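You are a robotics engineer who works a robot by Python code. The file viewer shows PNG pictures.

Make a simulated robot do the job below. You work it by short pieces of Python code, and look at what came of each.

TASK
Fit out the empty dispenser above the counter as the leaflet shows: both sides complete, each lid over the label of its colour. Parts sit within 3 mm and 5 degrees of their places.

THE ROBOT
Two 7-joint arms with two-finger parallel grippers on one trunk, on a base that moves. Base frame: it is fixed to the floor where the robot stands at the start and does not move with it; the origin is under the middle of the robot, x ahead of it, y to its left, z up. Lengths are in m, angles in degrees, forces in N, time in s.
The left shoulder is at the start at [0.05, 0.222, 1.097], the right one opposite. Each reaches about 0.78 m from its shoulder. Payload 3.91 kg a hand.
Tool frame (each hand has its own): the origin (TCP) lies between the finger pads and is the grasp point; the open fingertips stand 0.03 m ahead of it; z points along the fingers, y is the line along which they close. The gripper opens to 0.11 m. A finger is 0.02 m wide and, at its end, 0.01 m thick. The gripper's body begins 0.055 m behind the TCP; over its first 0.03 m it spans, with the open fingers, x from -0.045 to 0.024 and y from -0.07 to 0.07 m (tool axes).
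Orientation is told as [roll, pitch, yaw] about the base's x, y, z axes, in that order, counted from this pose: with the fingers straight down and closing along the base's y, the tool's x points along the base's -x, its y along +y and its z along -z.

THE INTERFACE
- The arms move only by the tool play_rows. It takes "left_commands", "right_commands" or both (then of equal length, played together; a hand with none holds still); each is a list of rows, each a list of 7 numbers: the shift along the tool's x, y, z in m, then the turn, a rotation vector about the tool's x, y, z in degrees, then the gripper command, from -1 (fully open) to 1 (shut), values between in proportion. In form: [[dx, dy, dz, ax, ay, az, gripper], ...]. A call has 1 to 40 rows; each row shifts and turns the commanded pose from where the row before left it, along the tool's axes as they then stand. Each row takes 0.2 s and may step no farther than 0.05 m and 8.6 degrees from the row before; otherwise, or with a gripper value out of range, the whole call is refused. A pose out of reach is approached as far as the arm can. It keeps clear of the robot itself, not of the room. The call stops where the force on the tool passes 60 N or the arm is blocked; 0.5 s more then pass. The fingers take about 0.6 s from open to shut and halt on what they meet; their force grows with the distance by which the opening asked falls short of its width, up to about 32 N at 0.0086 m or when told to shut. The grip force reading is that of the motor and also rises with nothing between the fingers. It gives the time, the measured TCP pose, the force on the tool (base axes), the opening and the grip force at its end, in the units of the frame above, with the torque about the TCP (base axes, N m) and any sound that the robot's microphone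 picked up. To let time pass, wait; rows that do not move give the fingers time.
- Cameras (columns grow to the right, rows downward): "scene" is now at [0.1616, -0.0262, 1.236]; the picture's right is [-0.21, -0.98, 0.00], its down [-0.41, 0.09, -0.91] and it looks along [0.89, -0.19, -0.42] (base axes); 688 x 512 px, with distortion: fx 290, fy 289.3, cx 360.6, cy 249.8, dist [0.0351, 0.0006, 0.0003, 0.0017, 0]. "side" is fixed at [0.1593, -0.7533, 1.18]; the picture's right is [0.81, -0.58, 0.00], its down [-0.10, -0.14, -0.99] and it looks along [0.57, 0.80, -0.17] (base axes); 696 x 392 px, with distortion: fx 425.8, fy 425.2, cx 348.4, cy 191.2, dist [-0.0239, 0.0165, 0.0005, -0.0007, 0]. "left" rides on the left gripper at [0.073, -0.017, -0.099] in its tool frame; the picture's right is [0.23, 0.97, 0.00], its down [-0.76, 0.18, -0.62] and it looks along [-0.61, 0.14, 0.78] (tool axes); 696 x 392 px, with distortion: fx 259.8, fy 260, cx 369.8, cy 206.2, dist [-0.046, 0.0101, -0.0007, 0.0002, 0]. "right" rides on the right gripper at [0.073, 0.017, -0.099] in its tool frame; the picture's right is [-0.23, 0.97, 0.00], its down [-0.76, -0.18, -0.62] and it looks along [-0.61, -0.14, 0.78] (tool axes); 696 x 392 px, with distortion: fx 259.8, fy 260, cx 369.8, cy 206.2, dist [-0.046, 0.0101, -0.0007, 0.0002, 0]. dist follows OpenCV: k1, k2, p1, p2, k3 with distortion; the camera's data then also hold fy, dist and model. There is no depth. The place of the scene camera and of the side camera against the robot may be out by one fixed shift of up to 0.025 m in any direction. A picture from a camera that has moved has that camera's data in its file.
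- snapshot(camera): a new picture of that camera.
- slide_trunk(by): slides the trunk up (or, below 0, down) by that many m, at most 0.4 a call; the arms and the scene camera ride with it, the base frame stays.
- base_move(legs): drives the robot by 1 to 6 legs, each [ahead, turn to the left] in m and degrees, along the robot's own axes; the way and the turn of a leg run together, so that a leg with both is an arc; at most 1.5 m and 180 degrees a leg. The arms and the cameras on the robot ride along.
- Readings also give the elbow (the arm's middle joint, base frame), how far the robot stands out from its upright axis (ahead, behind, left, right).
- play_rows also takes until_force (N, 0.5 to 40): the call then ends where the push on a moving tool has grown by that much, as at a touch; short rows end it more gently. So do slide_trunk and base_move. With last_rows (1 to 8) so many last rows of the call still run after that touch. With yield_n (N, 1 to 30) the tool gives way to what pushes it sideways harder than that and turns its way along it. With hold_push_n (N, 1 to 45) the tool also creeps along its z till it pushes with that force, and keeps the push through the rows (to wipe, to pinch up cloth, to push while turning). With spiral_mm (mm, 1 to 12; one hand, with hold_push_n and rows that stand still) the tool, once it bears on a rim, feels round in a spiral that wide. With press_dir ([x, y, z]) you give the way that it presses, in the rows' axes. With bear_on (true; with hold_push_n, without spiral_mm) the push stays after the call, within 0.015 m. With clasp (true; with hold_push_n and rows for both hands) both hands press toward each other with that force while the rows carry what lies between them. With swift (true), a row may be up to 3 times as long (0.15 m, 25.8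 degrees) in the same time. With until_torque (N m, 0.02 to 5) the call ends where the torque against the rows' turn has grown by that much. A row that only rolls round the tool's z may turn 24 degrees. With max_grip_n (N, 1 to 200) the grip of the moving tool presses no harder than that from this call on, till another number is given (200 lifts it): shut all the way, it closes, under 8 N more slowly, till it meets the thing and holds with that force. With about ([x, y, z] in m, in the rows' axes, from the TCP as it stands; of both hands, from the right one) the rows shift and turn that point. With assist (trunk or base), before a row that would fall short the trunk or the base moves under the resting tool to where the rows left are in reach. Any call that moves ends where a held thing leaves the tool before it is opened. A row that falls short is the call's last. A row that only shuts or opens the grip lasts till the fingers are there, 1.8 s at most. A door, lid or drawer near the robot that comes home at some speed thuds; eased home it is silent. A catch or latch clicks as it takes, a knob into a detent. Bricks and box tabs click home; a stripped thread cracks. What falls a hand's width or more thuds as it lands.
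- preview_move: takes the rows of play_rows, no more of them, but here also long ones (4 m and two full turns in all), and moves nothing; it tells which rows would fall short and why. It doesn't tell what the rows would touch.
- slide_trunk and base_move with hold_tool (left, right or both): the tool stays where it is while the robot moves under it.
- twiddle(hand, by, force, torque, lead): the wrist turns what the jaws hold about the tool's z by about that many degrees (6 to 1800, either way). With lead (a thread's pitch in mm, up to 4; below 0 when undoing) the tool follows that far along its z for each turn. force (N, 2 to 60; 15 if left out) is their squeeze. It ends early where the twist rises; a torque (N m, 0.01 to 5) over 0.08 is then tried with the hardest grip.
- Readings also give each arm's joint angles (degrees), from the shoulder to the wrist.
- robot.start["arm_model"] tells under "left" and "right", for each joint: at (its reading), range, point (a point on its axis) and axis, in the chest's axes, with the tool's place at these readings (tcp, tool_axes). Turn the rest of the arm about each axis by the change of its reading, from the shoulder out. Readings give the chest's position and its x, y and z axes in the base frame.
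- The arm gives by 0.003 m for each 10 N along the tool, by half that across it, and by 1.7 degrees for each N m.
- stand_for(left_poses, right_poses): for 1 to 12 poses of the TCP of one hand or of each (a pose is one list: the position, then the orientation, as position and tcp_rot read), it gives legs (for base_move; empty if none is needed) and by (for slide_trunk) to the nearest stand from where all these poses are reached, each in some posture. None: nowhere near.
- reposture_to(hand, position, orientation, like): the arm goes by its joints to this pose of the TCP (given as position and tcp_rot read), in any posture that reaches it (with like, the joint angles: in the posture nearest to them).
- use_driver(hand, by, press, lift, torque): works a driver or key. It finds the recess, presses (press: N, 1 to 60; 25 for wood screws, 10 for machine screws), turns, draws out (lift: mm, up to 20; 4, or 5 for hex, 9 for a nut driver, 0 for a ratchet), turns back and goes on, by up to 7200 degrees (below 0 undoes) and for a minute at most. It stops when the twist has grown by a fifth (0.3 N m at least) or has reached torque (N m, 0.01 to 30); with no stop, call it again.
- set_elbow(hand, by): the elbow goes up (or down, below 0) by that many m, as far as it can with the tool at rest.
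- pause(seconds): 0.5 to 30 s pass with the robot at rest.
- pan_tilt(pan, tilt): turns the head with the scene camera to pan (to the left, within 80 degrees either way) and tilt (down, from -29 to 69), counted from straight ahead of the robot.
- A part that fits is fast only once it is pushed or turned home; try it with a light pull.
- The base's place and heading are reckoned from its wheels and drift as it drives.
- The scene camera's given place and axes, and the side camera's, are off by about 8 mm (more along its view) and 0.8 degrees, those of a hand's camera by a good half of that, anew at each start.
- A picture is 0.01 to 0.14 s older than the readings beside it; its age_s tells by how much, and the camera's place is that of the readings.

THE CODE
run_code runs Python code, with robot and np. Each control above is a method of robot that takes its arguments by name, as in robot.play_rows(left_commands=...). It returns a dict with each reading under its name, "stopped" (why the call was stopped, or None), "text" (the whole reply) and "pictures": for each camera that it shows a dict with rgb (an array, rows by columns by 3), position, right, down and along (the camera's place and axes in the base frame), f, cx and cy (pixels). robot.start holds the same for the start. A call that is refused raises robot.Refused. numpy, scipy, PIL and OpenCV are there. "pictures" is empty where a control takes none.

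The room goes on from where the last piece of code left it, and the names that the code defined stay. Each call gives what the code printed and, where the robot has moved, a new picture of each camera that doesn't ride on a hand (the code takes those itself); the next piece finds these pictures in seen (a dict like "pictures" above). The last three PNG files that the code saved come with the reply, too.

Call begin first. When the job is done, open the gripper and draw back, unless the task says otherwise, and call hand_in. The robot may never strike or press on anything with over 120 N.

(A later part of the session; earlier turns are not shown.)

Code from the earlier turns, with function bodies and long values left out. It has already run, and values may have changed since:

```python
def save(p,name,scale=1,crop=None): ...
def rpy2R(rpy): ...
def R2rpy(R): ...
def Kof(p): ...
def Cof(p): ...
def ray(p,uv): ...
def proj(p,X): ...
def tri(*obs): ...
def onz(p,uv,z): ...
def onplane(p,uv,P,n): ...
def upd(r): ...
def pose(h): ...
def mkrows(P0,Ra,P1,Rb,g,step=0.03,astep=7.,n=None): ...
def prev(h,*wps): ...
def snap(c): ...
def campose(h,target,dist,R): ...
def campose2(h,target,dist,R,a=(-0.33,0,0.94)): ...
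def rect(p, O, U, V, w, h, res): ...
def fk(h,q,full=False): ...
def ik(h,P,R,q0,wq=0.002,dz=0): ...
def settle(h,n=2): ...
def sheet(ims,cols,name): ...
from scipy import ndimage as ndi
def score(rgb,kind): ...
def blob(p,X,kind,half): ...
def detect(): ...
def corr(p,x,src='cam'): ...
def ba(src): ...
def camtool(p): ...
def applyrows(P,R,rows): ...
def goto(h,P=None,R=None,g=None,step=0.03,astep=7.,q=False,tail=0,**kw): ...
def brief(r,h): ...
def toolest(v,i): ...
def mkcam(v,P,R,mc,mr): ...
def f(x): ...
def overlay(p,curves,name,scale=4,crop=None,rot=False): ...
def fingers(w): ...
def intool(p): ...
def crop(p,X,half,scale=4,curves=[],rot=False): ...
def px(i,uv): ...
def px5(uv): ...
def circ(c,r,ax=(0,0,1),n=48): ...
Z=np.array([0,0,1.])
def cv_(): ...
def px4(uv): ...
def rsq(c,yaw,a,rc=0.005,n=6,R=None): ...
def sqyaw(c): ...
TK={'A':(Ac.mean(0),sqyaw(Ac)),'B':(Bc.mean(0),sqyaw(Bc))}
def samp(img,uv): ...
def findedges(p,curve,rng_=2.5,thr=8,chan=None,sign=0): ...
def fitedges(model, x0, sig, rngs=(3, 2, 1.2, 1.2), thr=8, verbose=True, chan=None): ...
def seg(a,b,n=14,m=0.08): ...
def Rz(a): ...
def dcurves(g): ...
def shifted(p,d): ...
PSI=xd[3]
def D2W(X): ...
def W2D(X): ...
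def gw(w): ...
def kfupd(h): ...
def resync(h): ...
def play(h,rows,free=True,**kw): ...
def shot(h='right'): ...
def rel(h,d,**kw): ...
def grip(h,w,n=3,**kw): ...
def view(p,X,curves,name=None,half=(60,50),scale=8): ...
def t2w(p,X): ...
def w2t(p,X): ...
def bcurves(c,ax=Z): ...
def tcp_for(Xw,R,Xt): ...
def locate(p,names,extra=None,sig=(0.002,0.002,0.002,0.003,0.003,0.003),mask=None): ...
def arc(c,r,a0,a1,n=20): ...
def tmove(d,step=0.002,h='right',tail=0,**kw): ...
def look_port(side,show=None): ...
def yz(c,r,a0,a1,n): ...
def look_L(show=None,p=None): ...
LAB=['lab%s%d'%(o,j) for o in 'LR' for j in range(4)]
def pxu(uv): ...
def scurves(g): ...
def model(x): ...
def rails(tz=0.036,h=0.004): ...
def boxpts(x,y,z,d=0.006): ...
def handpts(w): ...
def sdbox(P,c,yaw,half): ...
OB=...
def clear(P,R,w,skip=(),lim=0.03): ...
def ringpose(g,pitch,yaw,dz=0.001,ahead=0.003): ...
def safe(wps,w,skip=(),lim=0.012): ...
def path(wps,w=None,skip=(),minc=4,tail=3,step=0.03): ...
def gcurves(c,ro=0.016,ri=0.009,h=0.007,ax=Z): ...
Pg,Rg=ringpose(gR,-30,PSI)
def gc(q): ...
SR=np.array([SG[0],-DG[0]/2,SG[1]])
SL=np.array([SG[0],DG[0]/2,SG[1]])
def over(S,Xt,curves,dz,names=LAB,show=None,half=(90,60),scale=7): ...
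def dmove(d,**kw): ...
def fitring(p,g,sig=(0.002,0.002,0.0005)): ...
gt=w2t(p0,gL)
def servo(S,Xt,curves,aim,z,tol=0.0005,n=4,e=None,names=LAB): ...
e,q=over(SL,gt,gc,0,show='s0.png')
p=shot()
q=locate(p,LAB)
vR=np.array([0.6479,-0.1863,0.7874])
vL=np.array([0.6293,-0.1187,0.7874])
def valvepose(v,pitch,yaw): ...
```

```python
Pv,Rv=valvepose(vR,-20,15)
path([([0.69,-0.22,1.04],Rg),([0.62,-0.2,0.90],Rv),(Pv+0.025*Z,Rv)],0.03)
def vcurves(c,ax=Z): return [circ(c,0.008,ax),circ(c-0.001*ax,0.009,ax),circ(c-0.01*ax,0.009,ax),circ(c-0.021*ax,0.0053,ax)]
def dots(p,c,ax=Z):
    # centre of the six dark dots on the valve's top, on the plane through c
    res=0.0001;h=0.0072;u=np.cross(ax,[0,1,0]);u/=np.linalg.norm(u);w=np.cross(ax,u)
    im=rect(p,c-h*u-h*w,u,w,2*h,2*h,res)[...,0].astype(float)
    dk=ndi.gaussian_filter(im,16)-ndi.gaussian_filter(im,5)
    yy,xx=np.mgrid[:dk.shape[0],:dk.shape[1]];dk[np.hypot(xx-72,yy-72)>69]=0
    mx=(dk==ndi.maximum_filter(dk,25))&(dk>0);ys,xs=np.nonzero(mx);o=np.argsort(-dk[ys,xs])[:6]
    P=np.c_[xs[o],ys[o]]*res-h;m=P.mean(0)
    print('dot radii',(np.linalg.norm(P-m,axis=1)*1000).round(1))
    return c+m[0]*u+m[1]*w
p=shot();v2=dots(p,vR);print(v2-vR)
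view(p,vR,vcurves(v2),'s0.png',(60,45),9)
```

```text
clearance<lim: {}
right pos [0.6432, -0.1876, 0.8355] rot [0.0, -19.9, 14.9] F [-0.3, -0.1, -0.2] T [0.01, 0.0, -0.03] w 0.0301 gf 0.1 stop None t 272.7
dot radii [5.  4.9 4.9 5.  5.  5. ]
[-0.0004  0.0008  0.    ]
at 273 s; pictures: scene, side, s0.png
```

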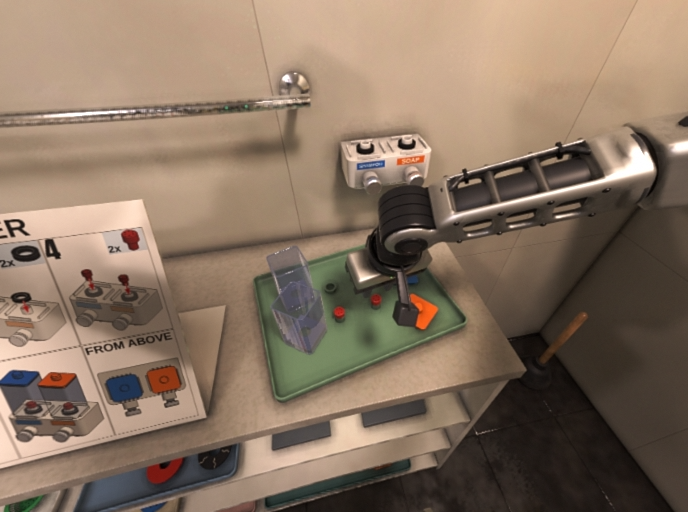

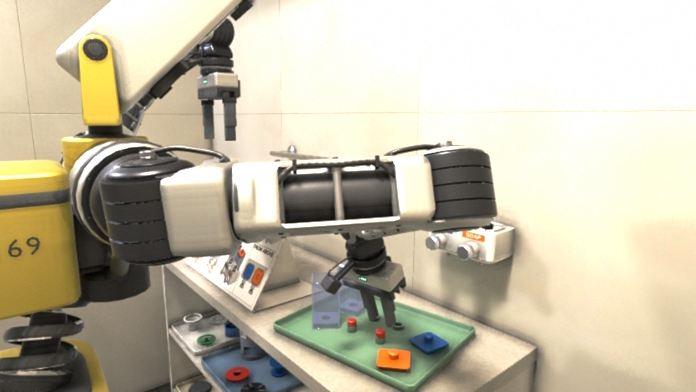

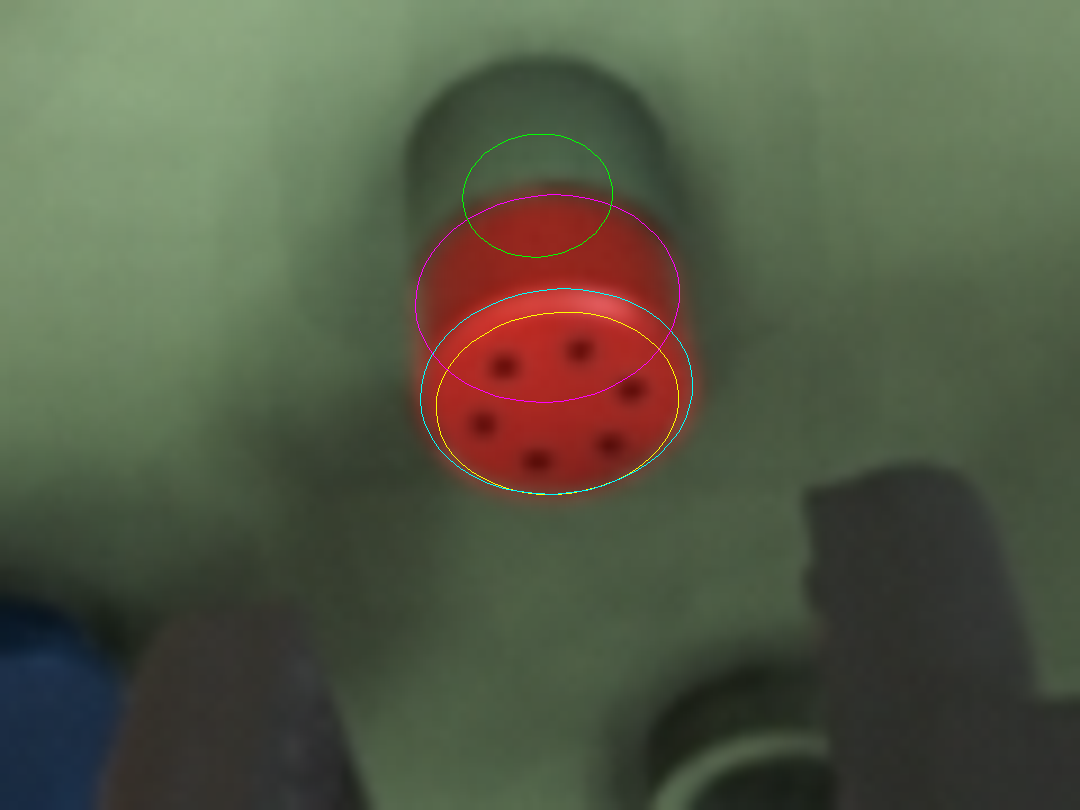

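```python
def pick_valve(v,yaw):
    global vt,va
    Pv,Rv=valvepose(v,-20,yaw)
    r=goto('right',Pv,Rv,step=0.004,tail=3,until_force=3);assert not r['stopped']
    p0=shot();v2=dots(p0,v);d=w2t(p0,v2);print('valve top in tool',d,'nominal',(v-Pv)@Rv)
    if abs(d[1])>0.0007:
        tmove([0,0.8*d[1],0],tail=3,q=True);p0=shot();v2=dots(p0,v);d=w2t(p0,v2);print(d)
    grip('right',0.022,2);grip('right',0.0,7,max_grip_n=25)
    p1=shot();v3=dots(p1,v2);va=p1['tool'][1].T@Z;vt=w2t(p1,v3);print('after grip',vt)
    r=rel('right',[0,0,0.022],step=0.003,tail=2)
    p=shot();vt=w2t(p,dots(p,t2w(p,vt),p['tool'][1]@va));print('after lift',vt)
    sheet([view(q,t2w(q,vt),vc(q),None,(35,45),7) for q in(p0,p1,p)],3,'s0.png')
def vc(q): return [t2w(q,c) for c in vcurves(vt,va)]
pick_valve((vR+v2)/2,15)
```

```text
right pos [0.6415, -0.1866, 0.8095] rot [0.1, -19.9, 14.9] F [-0.6, -0.1, 0.1] T [0.04, 0.02, 0.01] w 0.0301 gf 0.0 stop None t 274.9
dot radii [5.1 5.1 5.  5.1 5.1 5.1]
valve top in tool [ 0.0015 -0.0002  0.0229] nominal [ 0.0021 -0.      0.0228]
right pos [0.6416, -0.1867, 0.8096] rot [0.1, -19.9, 14.9] F [-1.1, 0.5, -0.1] T [-0.01, -0.04, 0.02] w 0.0217 gf 0.0 stop None t 275.7
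right pos [0.6416, -0.1867, 0.8096] rot [0.1, -19.9, 14.9] F [0.2, -0.7, -0.3] T [-0.03, -0.05, 0.02] w 0.0165 gf 22.2 stop None t 277.5
dot radii [5.  5.1 5.  5.  5.1 5. ]
after grip [0.0014 0.0001 0.0229]
right pos [0.643, -0.1861, 0.8317] rot [0.0, -19.9, 14.9] F [-0.8, -0.7, -1.2] T [0.02, -0.01, 0.03] w 0.0165 gf 23.1 stop None t 279.6
dot radii [5.1 5.  5.1 5.  5.1 5.1]
after lift [0.0014 0.     0.023 ]
at 280 s; pictures: scene, side, s0.png
```

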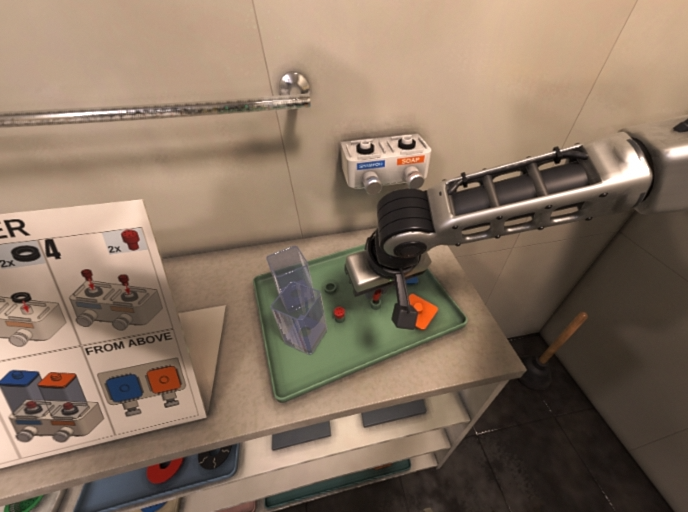

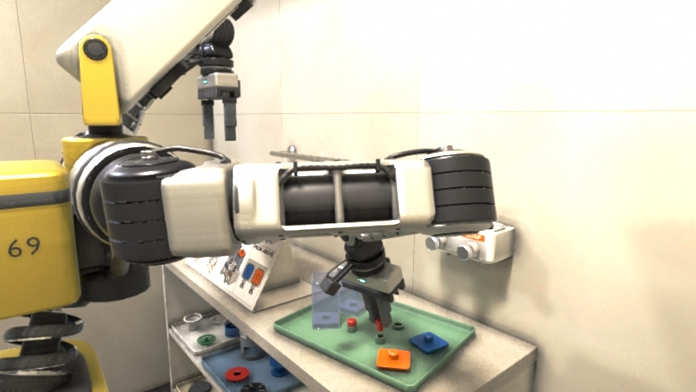

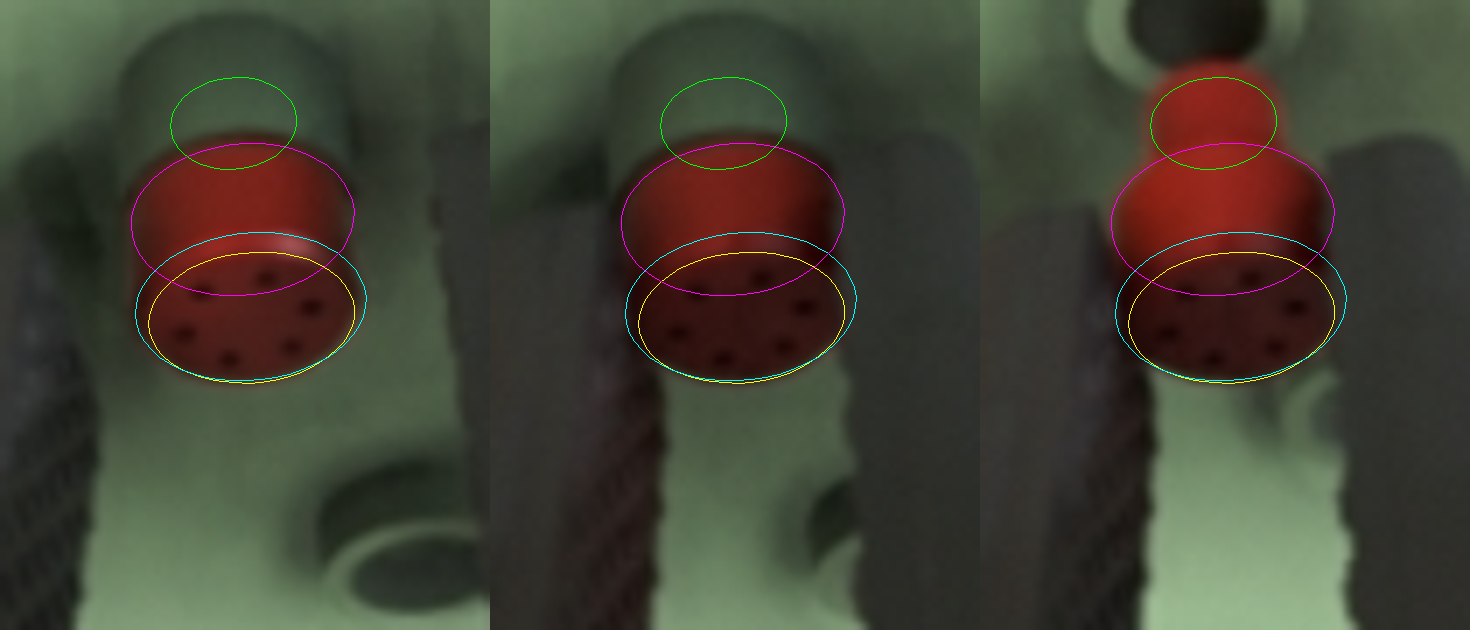

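```python
def vcurves(c,ax=Z): return [circ(c,0.008,ax),circ(c-0.001*ax,0.009,ax),circ(c-0.011*ax,0.009,ax),circ(c-0.0232*ax,0.0055,ax)]
Rv0=rpy2R([0,-20,PSI])
def valve_to(S):
    global vtip
    vtip=vt-0.0232*va
    path([([0.66,-0.22,0.92],Rv0),([0.68,-0.23,1.05],Rv0),(tcp_for(D2W(S+[-0.03,0,0.025]),Rv0,vtip),Rv0),(tcp_for(D2W(S+[0,0,0.010]),Rv0,vtip),Rv0)],step=0.025)
    e,q=over(S,vtip,vc,0,show='s0.png',half=(70,55),scale=8)
    p=q;print('valve in tool now',w2t(p,dots(p,t2w(p,vt),p['tool'][1]@va)))
    return e
e=valve_to(SR)
e=servo(SR,vtip,vc,(0.0006,0),0.002,e=e)
r=dmove([0,0,-e[2]-0.017],step=0.001,until_force=4)
e,q=over(SR,vtip,vc,0,show='s1.png',half=(70,55),scale=8)
```

```text
clearance<lim: {}
right pos [0.8265, -0.2682, 1.049] rot [0.0, -20.0, 4.6] F [0.1, -0.5, -0.7] T [0.01, 0.03, 0.04] w 0.0165 gf 23.1 stop None t 285.1
edges 76 med res px 0.075
part rel target (D frame, mm) [ 0.16 -0.03  9.5 ] shift [ 0.5 -0.2 -0.2]
dot radii [5.1 5.2 5.2 5.  5.2 5. ]
valve in tool now [0.0013 0.0001 0.023 ]
edges 76 med res px 0.067
part rel target (D frame, mm) [ 1.17 -0.68  1.9 ] shift [ 0.4 -0.3 -0. ]
edges 76 med res px 0.066
part rel target (D frame, mm) [0.4  0.53 2.06] shift [0.4 0.1 0.1]
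edges 76 med res px 0.068
part rel target (D frame, mm) [0.38 0.44 1.96] shift [0.3 0.3 0.1]
right pos [0.8277, -0.2696, 1.0362] rot [0.0, -20.3, 4.7] F [1.3, 0.4, -0.6] T [0.02, -0.02, -0.02] w 0.0165 gf 22.6 stop stopped in row 9 (right hand): the force on the tool changed by as much as was asked; the commanded pose now lies on the row's line, as far along as the tool got t 290.5
   > stopped in row 9 (right hand): the force on the tool changed by as much as was asked; the commanded pose now lies on the row's line, as far along as the tool got
edges 76 med res px 0.068
part rel target (D frame, mm) [ 0.97 -0.55 -2.54] shift [ 0.8 -0.4  0.3]
at 290 s; pictures: scene, side, s0.png, s1.png
```

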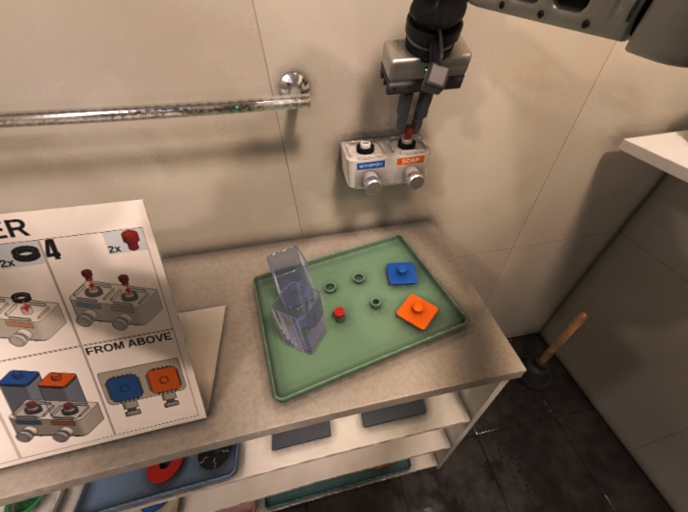

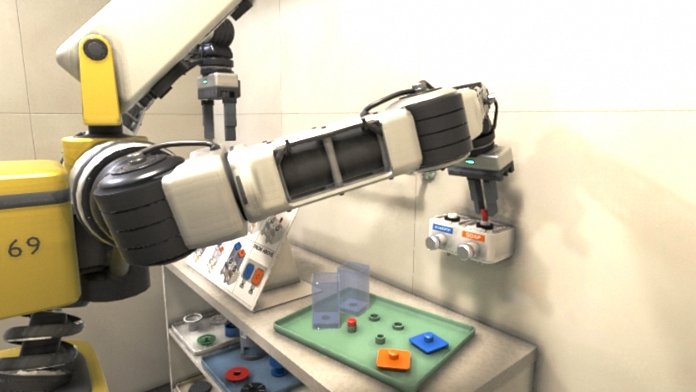

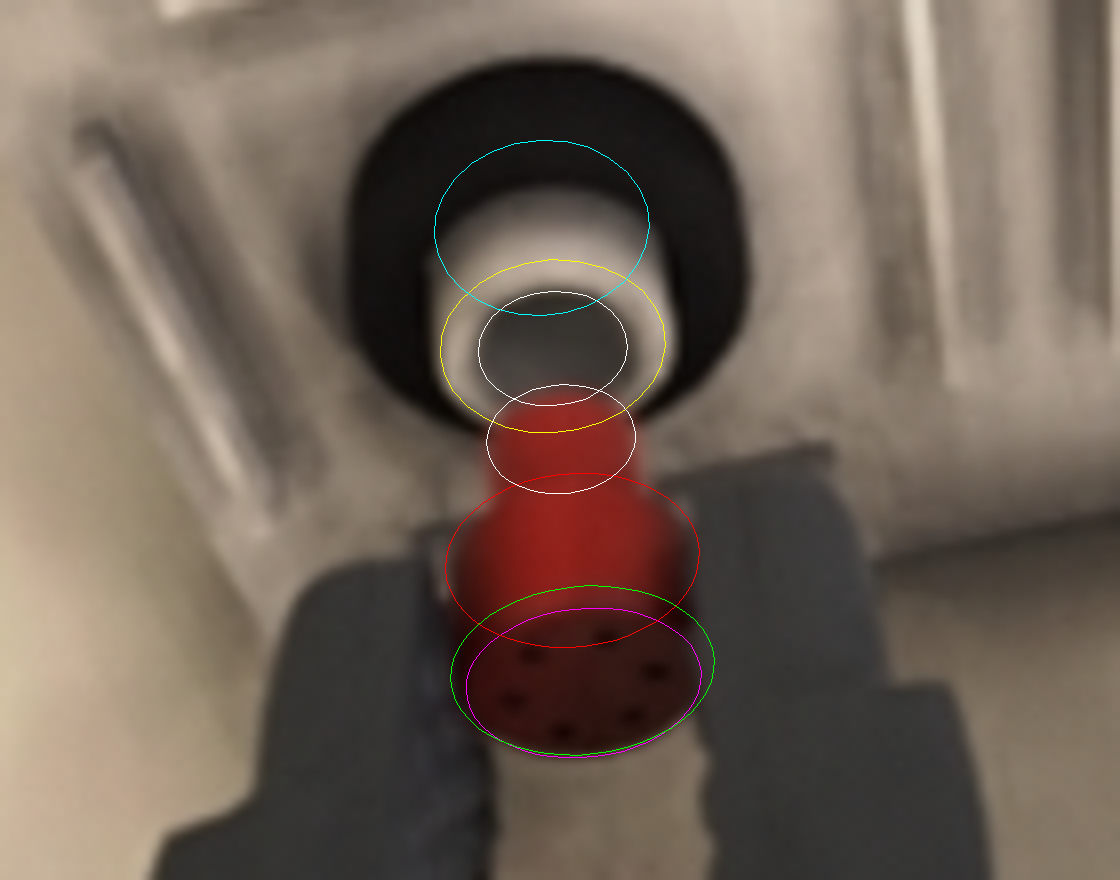

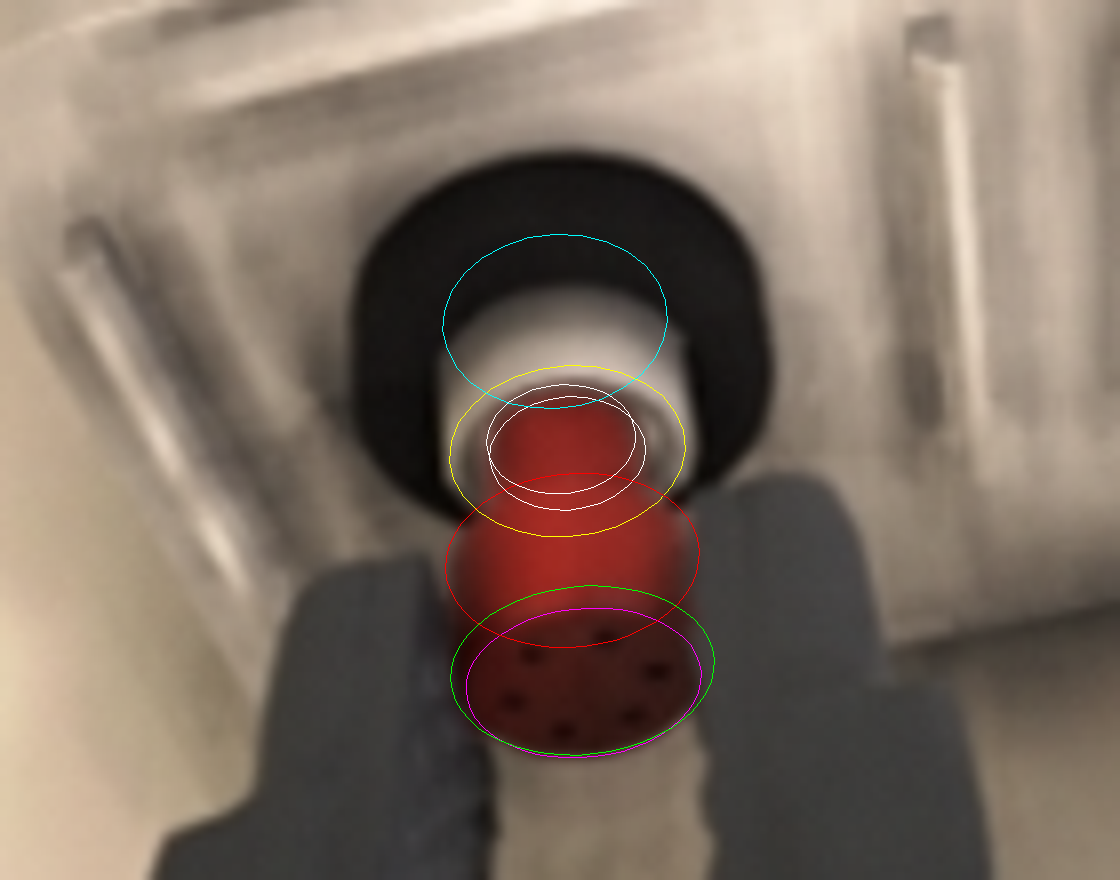

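```python
dmove([0.0003,0.0004,0],q=True,free=False)
r=dmove([0,0,-0.017],step=0.001,until_force=8,free=False)
e,q=over(SR,vtip,vc,0,show='s1.png',half=(70,55),scale=8)
print('valve in tool now',w2t(q,dots(q,t2w(q,vt),q['tool'][1]@va)))
```

```text
right pos [0.8289, -0.2683, 1.0258] rot [0.2, -20.1, 4.6] F [1.8, 0.6, 1.7] T [0.01, -0.02, 0.02] w 0.0165 gf 23.2 stop stopped in row 17 (right hand): the force on the tool changed by as much as was asked; the commanded pose now lies on the row's line, as far along as the tool got t 295.0
   > stopped in row 17 (right hand): the force on the tool changed by as much as was asked; the commanded pose now lies on the row's line, as far along as the tool got
edges 76 med res px 0.066
part rel target (D frame, mm) [  1.77   0.03 -13.5 ] shift [0.8 0.1 0.1]
dot radii [5.2 5.  5.  5.1 5.1 5. ]
valve in tool now [0.0014 0.0001 0.023 ]
at 295 s; pictures: scene, side, s1.png
```

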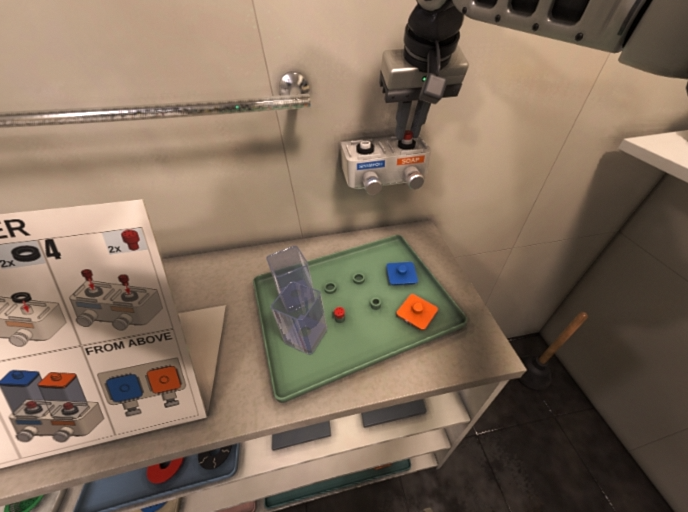

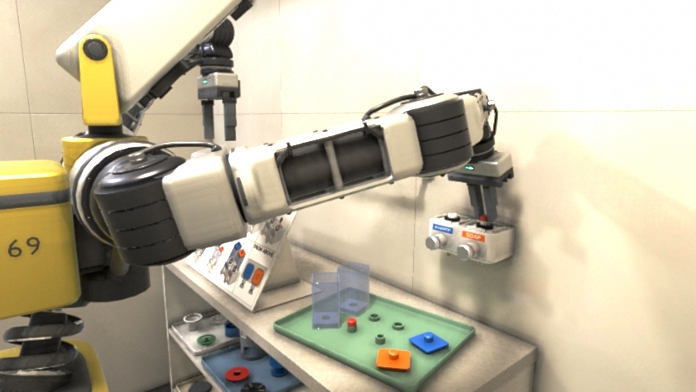

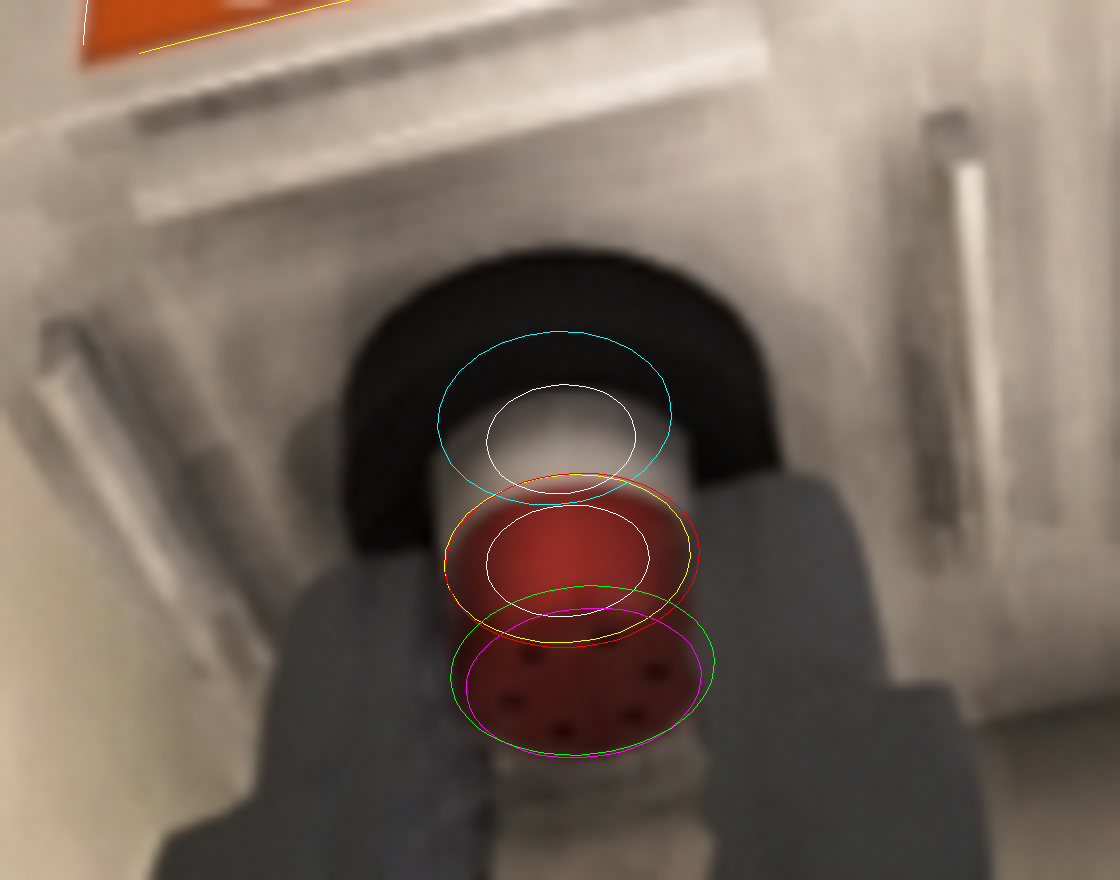

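```python
r=dmove([0.0004,0,-0.014],step=0.001,until_force=13,free=False)
e,q=over(SR,vtip,vc,0)
print('valve in tool now',w2t(q,dots(q,t2w(q,vt),q['tool'][1]@va)))
grip('right',0.027,4,max_grip_n=200)
dmove([0,0,0.022],step=0.004,tail=2,free=False);resync('right')
dmove([-0.03,0.015,0.005],step=0.01,tail=3)
p=shot();q=locate(p,LAB)
view(q,D2W([0.045,0,0.04]),[D2W(c) for c in vcurves(SR+0.0102*Z)[:2]],'s0.png',(110,60),6)
```

```text
right pos [0.829, -0.2682, 1.0257] rot [0.1, -20.3, 4.5] F [0.8, -0.7, 2.7] T [-0.01, -0.08, -0.01] w 0.0165 gf 23.1 stop stopped in row 11 (right hand): the force on the tool changed by as much as was asked; the commanded pose now lies on the row's line, as far along as the tool got t 297.7
   > stopped in row 11 (right hand): the force on the tool changed by as much as was asked; the commanded pose now lies on the row's line, as far along as the tool got
edges 76 med res px 0.052
part rel target (D frame, mm) [  1.98   0.09 -13.55] shift [0.9 0.2 0.1]
dot radii [5.1 5.  5.  5.  5.1 5. ]
valve in tool now [0.0013 0.0001 0.023 ]
right pos [0.8281, -0.2673, 1.025] rot [0.1, -20.0, 4.7] F [-0.7, 0.2, 0.1] T [0.0, 0.01, -0.02] w 0.0268 gf 0.0 stop None t 298.9
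right pos [0.8297, -0.2678, 1.0462] rot [0.1, -20.0, 4.6] F [0.2, 0.0, 1.4] T [-0.02, -0.03, -0.01] w 0.0268 gf 0.1 stop None t 300.6
right pos [0.7975, -0.2556, 1.051] rot [0.1, -20.0, 4.6] F [0.1, 0.9, 0.3] T [-0.02, 0.03, -0.01] w 0.0268 gf 0.1 stop None t 302.1
edges 76 med res px 0.061
at 302 s; pictures: scene, side, s0.png
```

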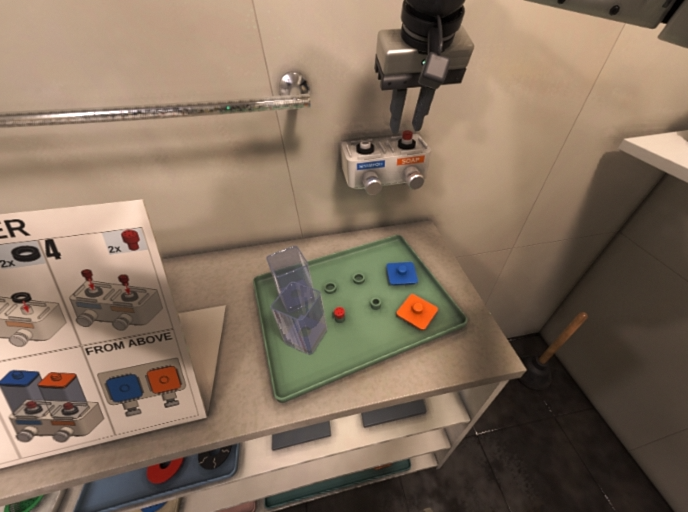

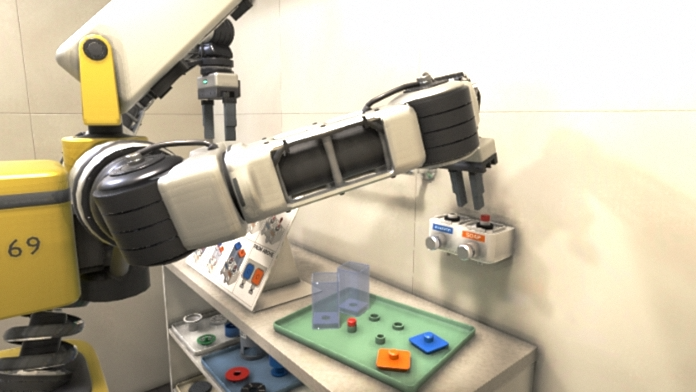

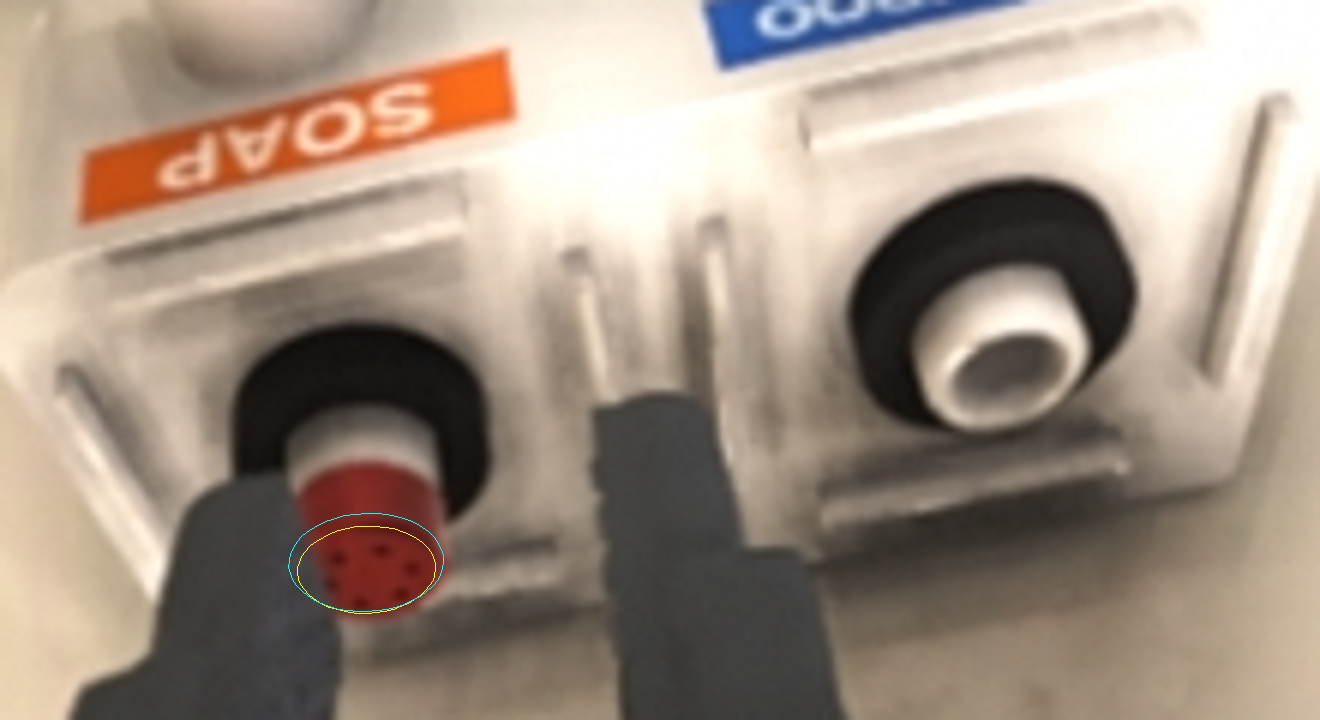

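```python
del OB['vR']
OB['spigR']=(D2W(SR-0.002*Z),PSI,[0.009,0.009,0.012])
Pv,Rv=valvepose(vL,-20,108)
print(clear(Pv,Rv,0.028,('tray','vL')))
wp=[([0.68,-0.22,1.04],Rv0),([0.63,-0.2,0.93],[0,-15,60]),([0.635,-0.17,0.87],Rv),(Pv+0.025*Z-0.004*Rz(108)[:,0],Rv)]
prev('right',*wp,(Pv,Rv))
r=path(wp,0.028);print(r['right_joint angles'],r['right_elbow'])
p=shot();v2=dots(p,vL);print(v2-vL)
view(p,vL,vcurves(v2)+[rsq(TK['A'][0]-0.099*Z,TK['A'][1],0.056)],'s0.png',(100,70),6)
```

```text
[(13, 'fing', 'tankA'), (15, 'body', 'tankA'), (15, 'body', 'tankB')]
every row is in reach
clearance<lim: {}
right pos [0.6324, -0.127, 0.8341] rot [0.1, -19.8, 107.9] F [0.0, 0.5, -0.2] T [0.0, 0.02, 0.02] w 0.0279 gf 0.0 stop None t 308.5
[83.3, 29.3, -96.8, 92.1, 98.4, -66.0, -46.8] [0.5175, -0.4407, 1.0661]
dot radii [5.  5.1 5.  5.1 5.  4.9]
[-0.0006  0.      0.    ]
at 309 s; pictures: scene, side, s0.png
```

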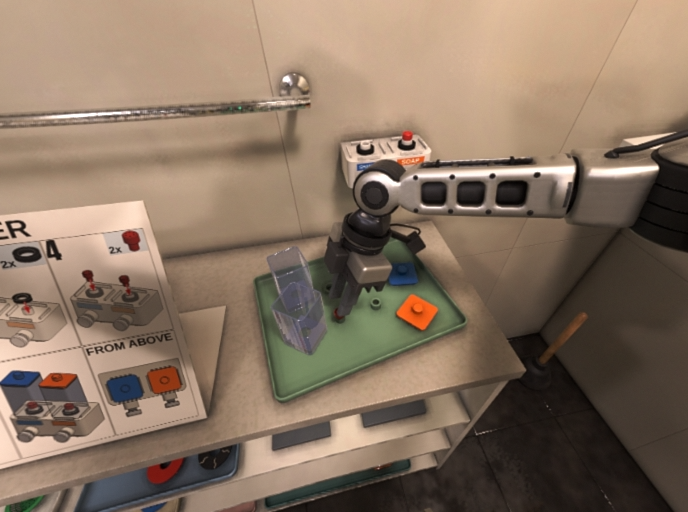

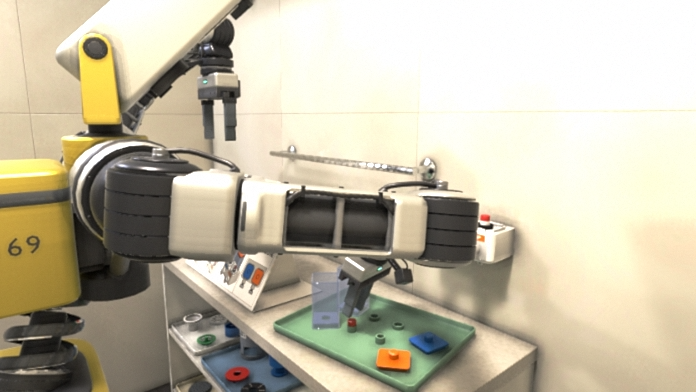

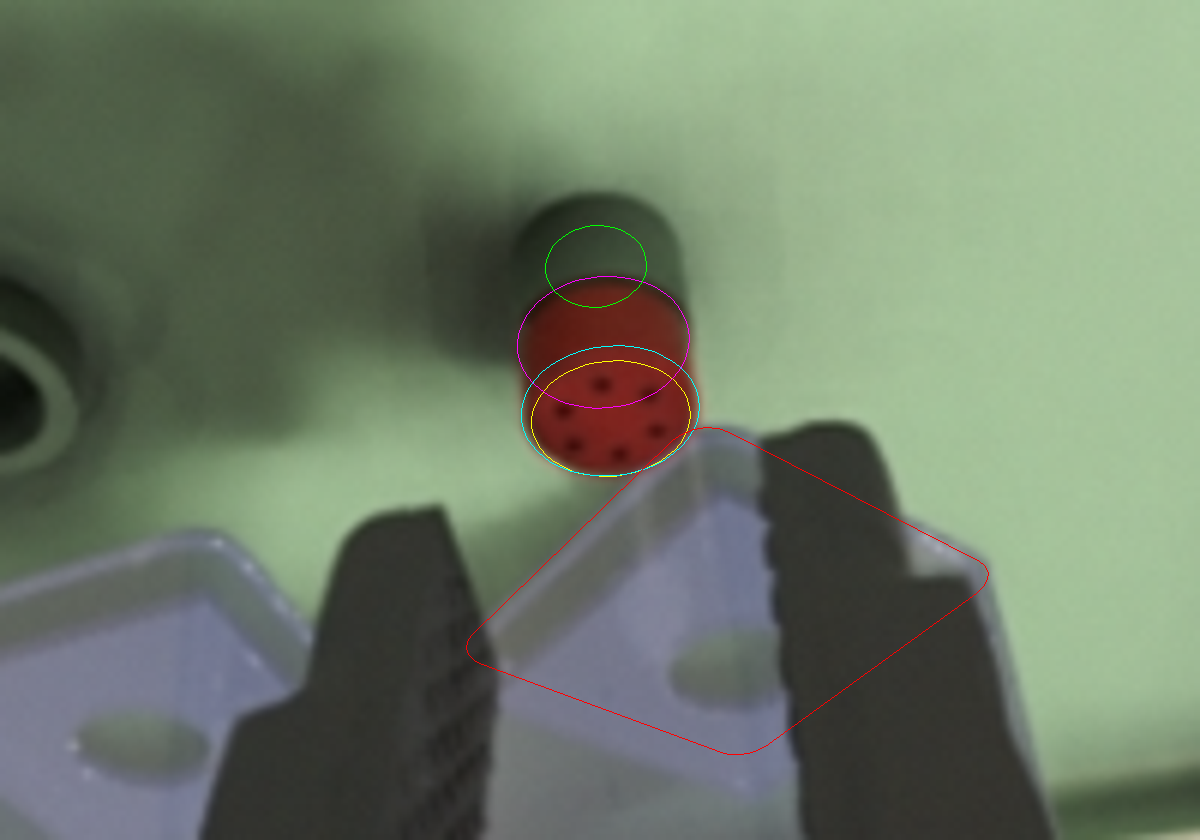

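```python
def valvepose(v,pitch,yaw):
    R=rpy2R([0,pitch,yaw]);return tcp_for(v-0.009*Z-0.005*Rz(yaw)[:,0],R,[0.01,0,0.03]),R
pick_valve((vL+v2)/2,108)
del OB['vL']
path([([0.637,-0.17,0.87],Rv),([0.63,-0.2,0.93],[0,-15,60])],tail=0)
import shutil;shutil.copy('s0.png','s2.png')
e=valve_to(SL)
e=servo(SL,vtip,vc,(0.0013,0),0.001,e=e,tol=0.0006)
```

```text
right pos [0.6311, -0.1246, 0.8087] rot [0.1, -19.8, 107.9] F [-0.5, -0.4, -0.1] T [0.03, 0.02, -0.01] w 0.0279 gf 0.0 stop None t 310.7
dot radii [5.  5.  5.  5.  5.1 4.9]
valve top in tool [ 0.0007 -0.0003  0.0231] nominal [ 0.0022 -0.      0.0233]
right pos [0.6311, -0.1247, 0.8087] rot [0.1, -19.8, 107.9] F [-0.9, 0.1, -0.6] T [0.02, -0.01, 0.01] w 0.0218 gf 0.1 stop None t 311.5
right pos [0.6311, -0.1247, 0.8087] rot [0.1, -19.8, 107.9] F [-0.7, 0.5, 0.6] T [-0.03, -0.06, 0.01] w 0.0166 gf 23.0 stop None t 313.5
dot radii [5.1 5.  5.  5.  5.  5. ]
after grip [0.0005 0.0001 0.0232]
right pos [0.6308, -0.1258, 0.8308] rot [0.1, -19.8, 107.9] F [0.3, 0.3, -0.4] T [-0.01, 0.01, 0.02] w 0.0166 gf 23.3 stop None t 315.6
dot radii [5.  5.  5.1 5.  5.  5. ]
after lift [0.0005 0.0001 0.0232]
clearance<lim: {}
right pos [0.6312, -0.2003, 0.93] rot [0.3, -14.9, 59.9] F [-0.5, -0.3, 0.4] T [-0.06, -0.03, -0.01] w 0.0166 gf 23.5 stop None t 318.3
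clearance<lim: {}
right pos [0.8204, -0.1936, 1.0484] rot [0.0, -19.9, 4.4] F [-0.4, 1.1, 0.1] T [0.02, 0.03, -0.02] w 0.0166 gf 23.9 stop None t 324.5
edges 76 med res px 0.071
part rel target (D frame, mm) [ 0.11 -1.66  9.49] shift [ 0.3 -1.2 -0.1]
dot radii [5.1 5.1 5.1 5.  5.1 5. ]
valve in tool now [0.0005 0.0001 0.0232]
edges 76 med res px 0.065
part rel target (D frame, mm) [0.88 1.35 1.53] shift [0.2 0.1 0. ]
edges 76 med res px 0.065
part rel target (D frame, mm) [1.81 1.01 1.35] shift [0.9 0.2 0.4]
edges 76 med res px 0.064
part rel target (D frame, mm) [1.6  0.07 1.32] shift [ 0.4 -0.1 -0. ]
at 328 s; pictures: scene, side, s2.png, s0.png
```

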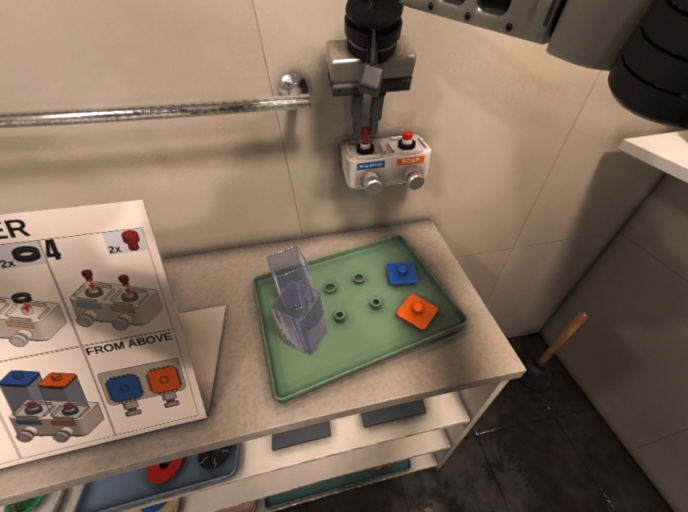

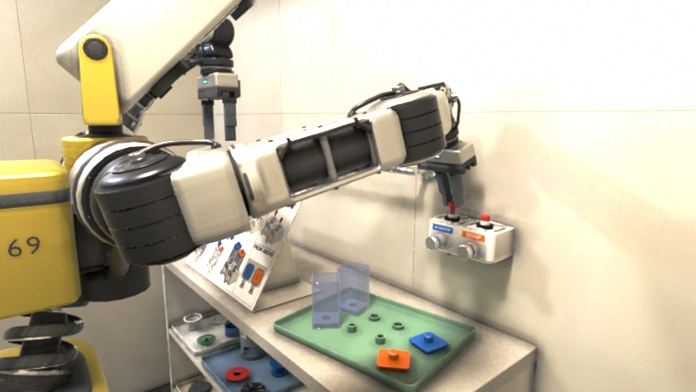

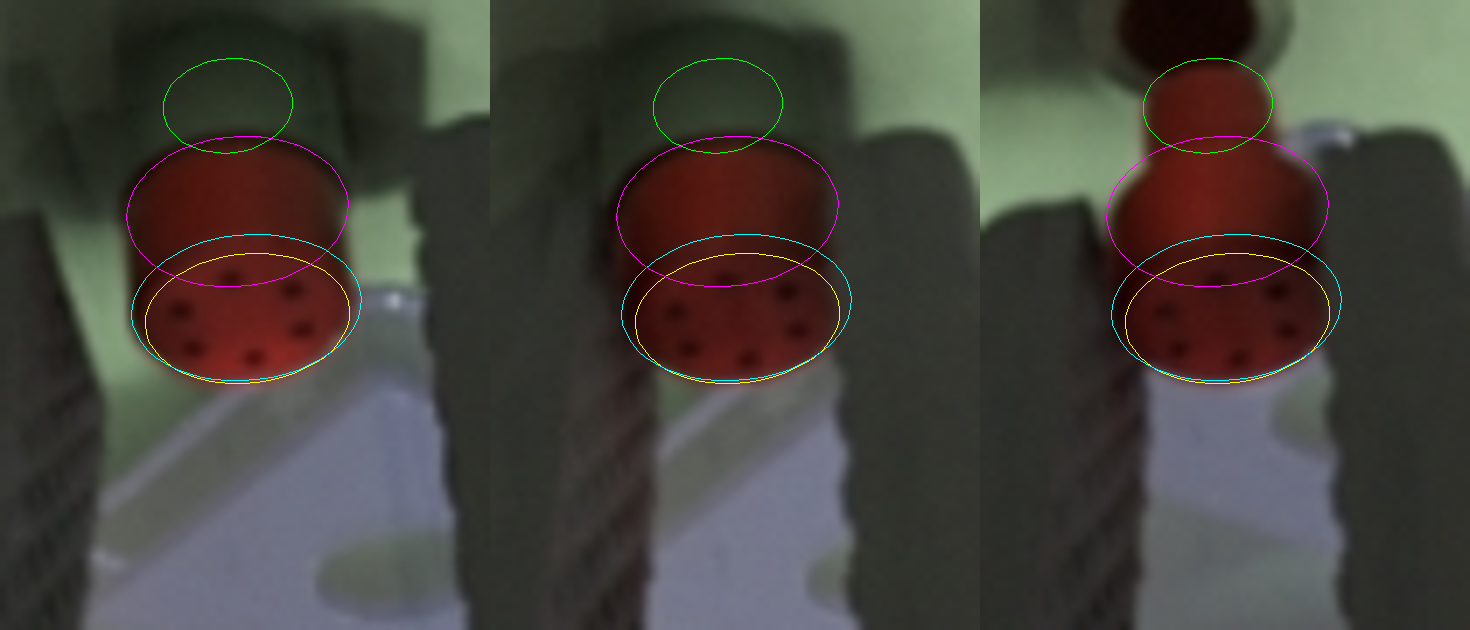

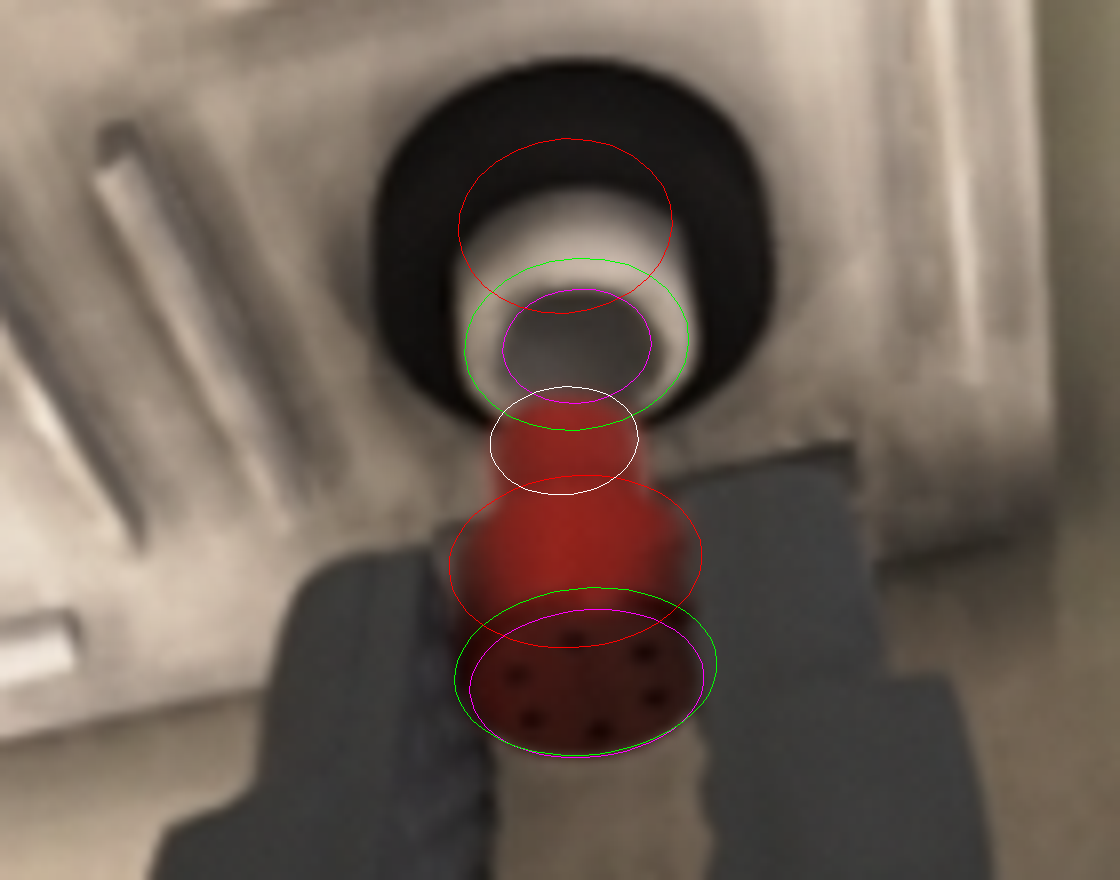

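```python
r=dmove([0,0,-0.022],step=0.001,until_force=8,free=False)
e,q=over(SL,vtip,vc,0,show='s1.png',half=(70,55),scale=8)
print('valve in tool now',w2t(q,dots(q,t2w(q,vt),q['tool'][1]@va)))
```

```text
right pos [0.8228, -0.1921, 1.0264] rot [0.1, -20.1, 4.2] F [-0.5, 0.9, 2.0] T [-0.01, 0.01, -0.04] w 0.0166 gf 23.4 stop stopped in row 22 (right hand): the force on the tool changed by as much as was asked; the commanded pose now lies on the row's line, as far along as the tool got t 332.6
   > stopped in row 22 (right hand): the force on the tool changed by as much as was asked; the commanded pose now lies on the row's line, as far along as the tool got
edges 76 med res px 0.063
part rel target (D frame, mm) [  2.58  -0.3  -13.31] shift [ 0.8 -0.2 -0.1]
dot radii [5.  5.  5.  5.1 5.1 5. ]
valve in tool now [0.0005 0.0001 0.0232]
at 333 s; pictures: scene, side, s1.png
```

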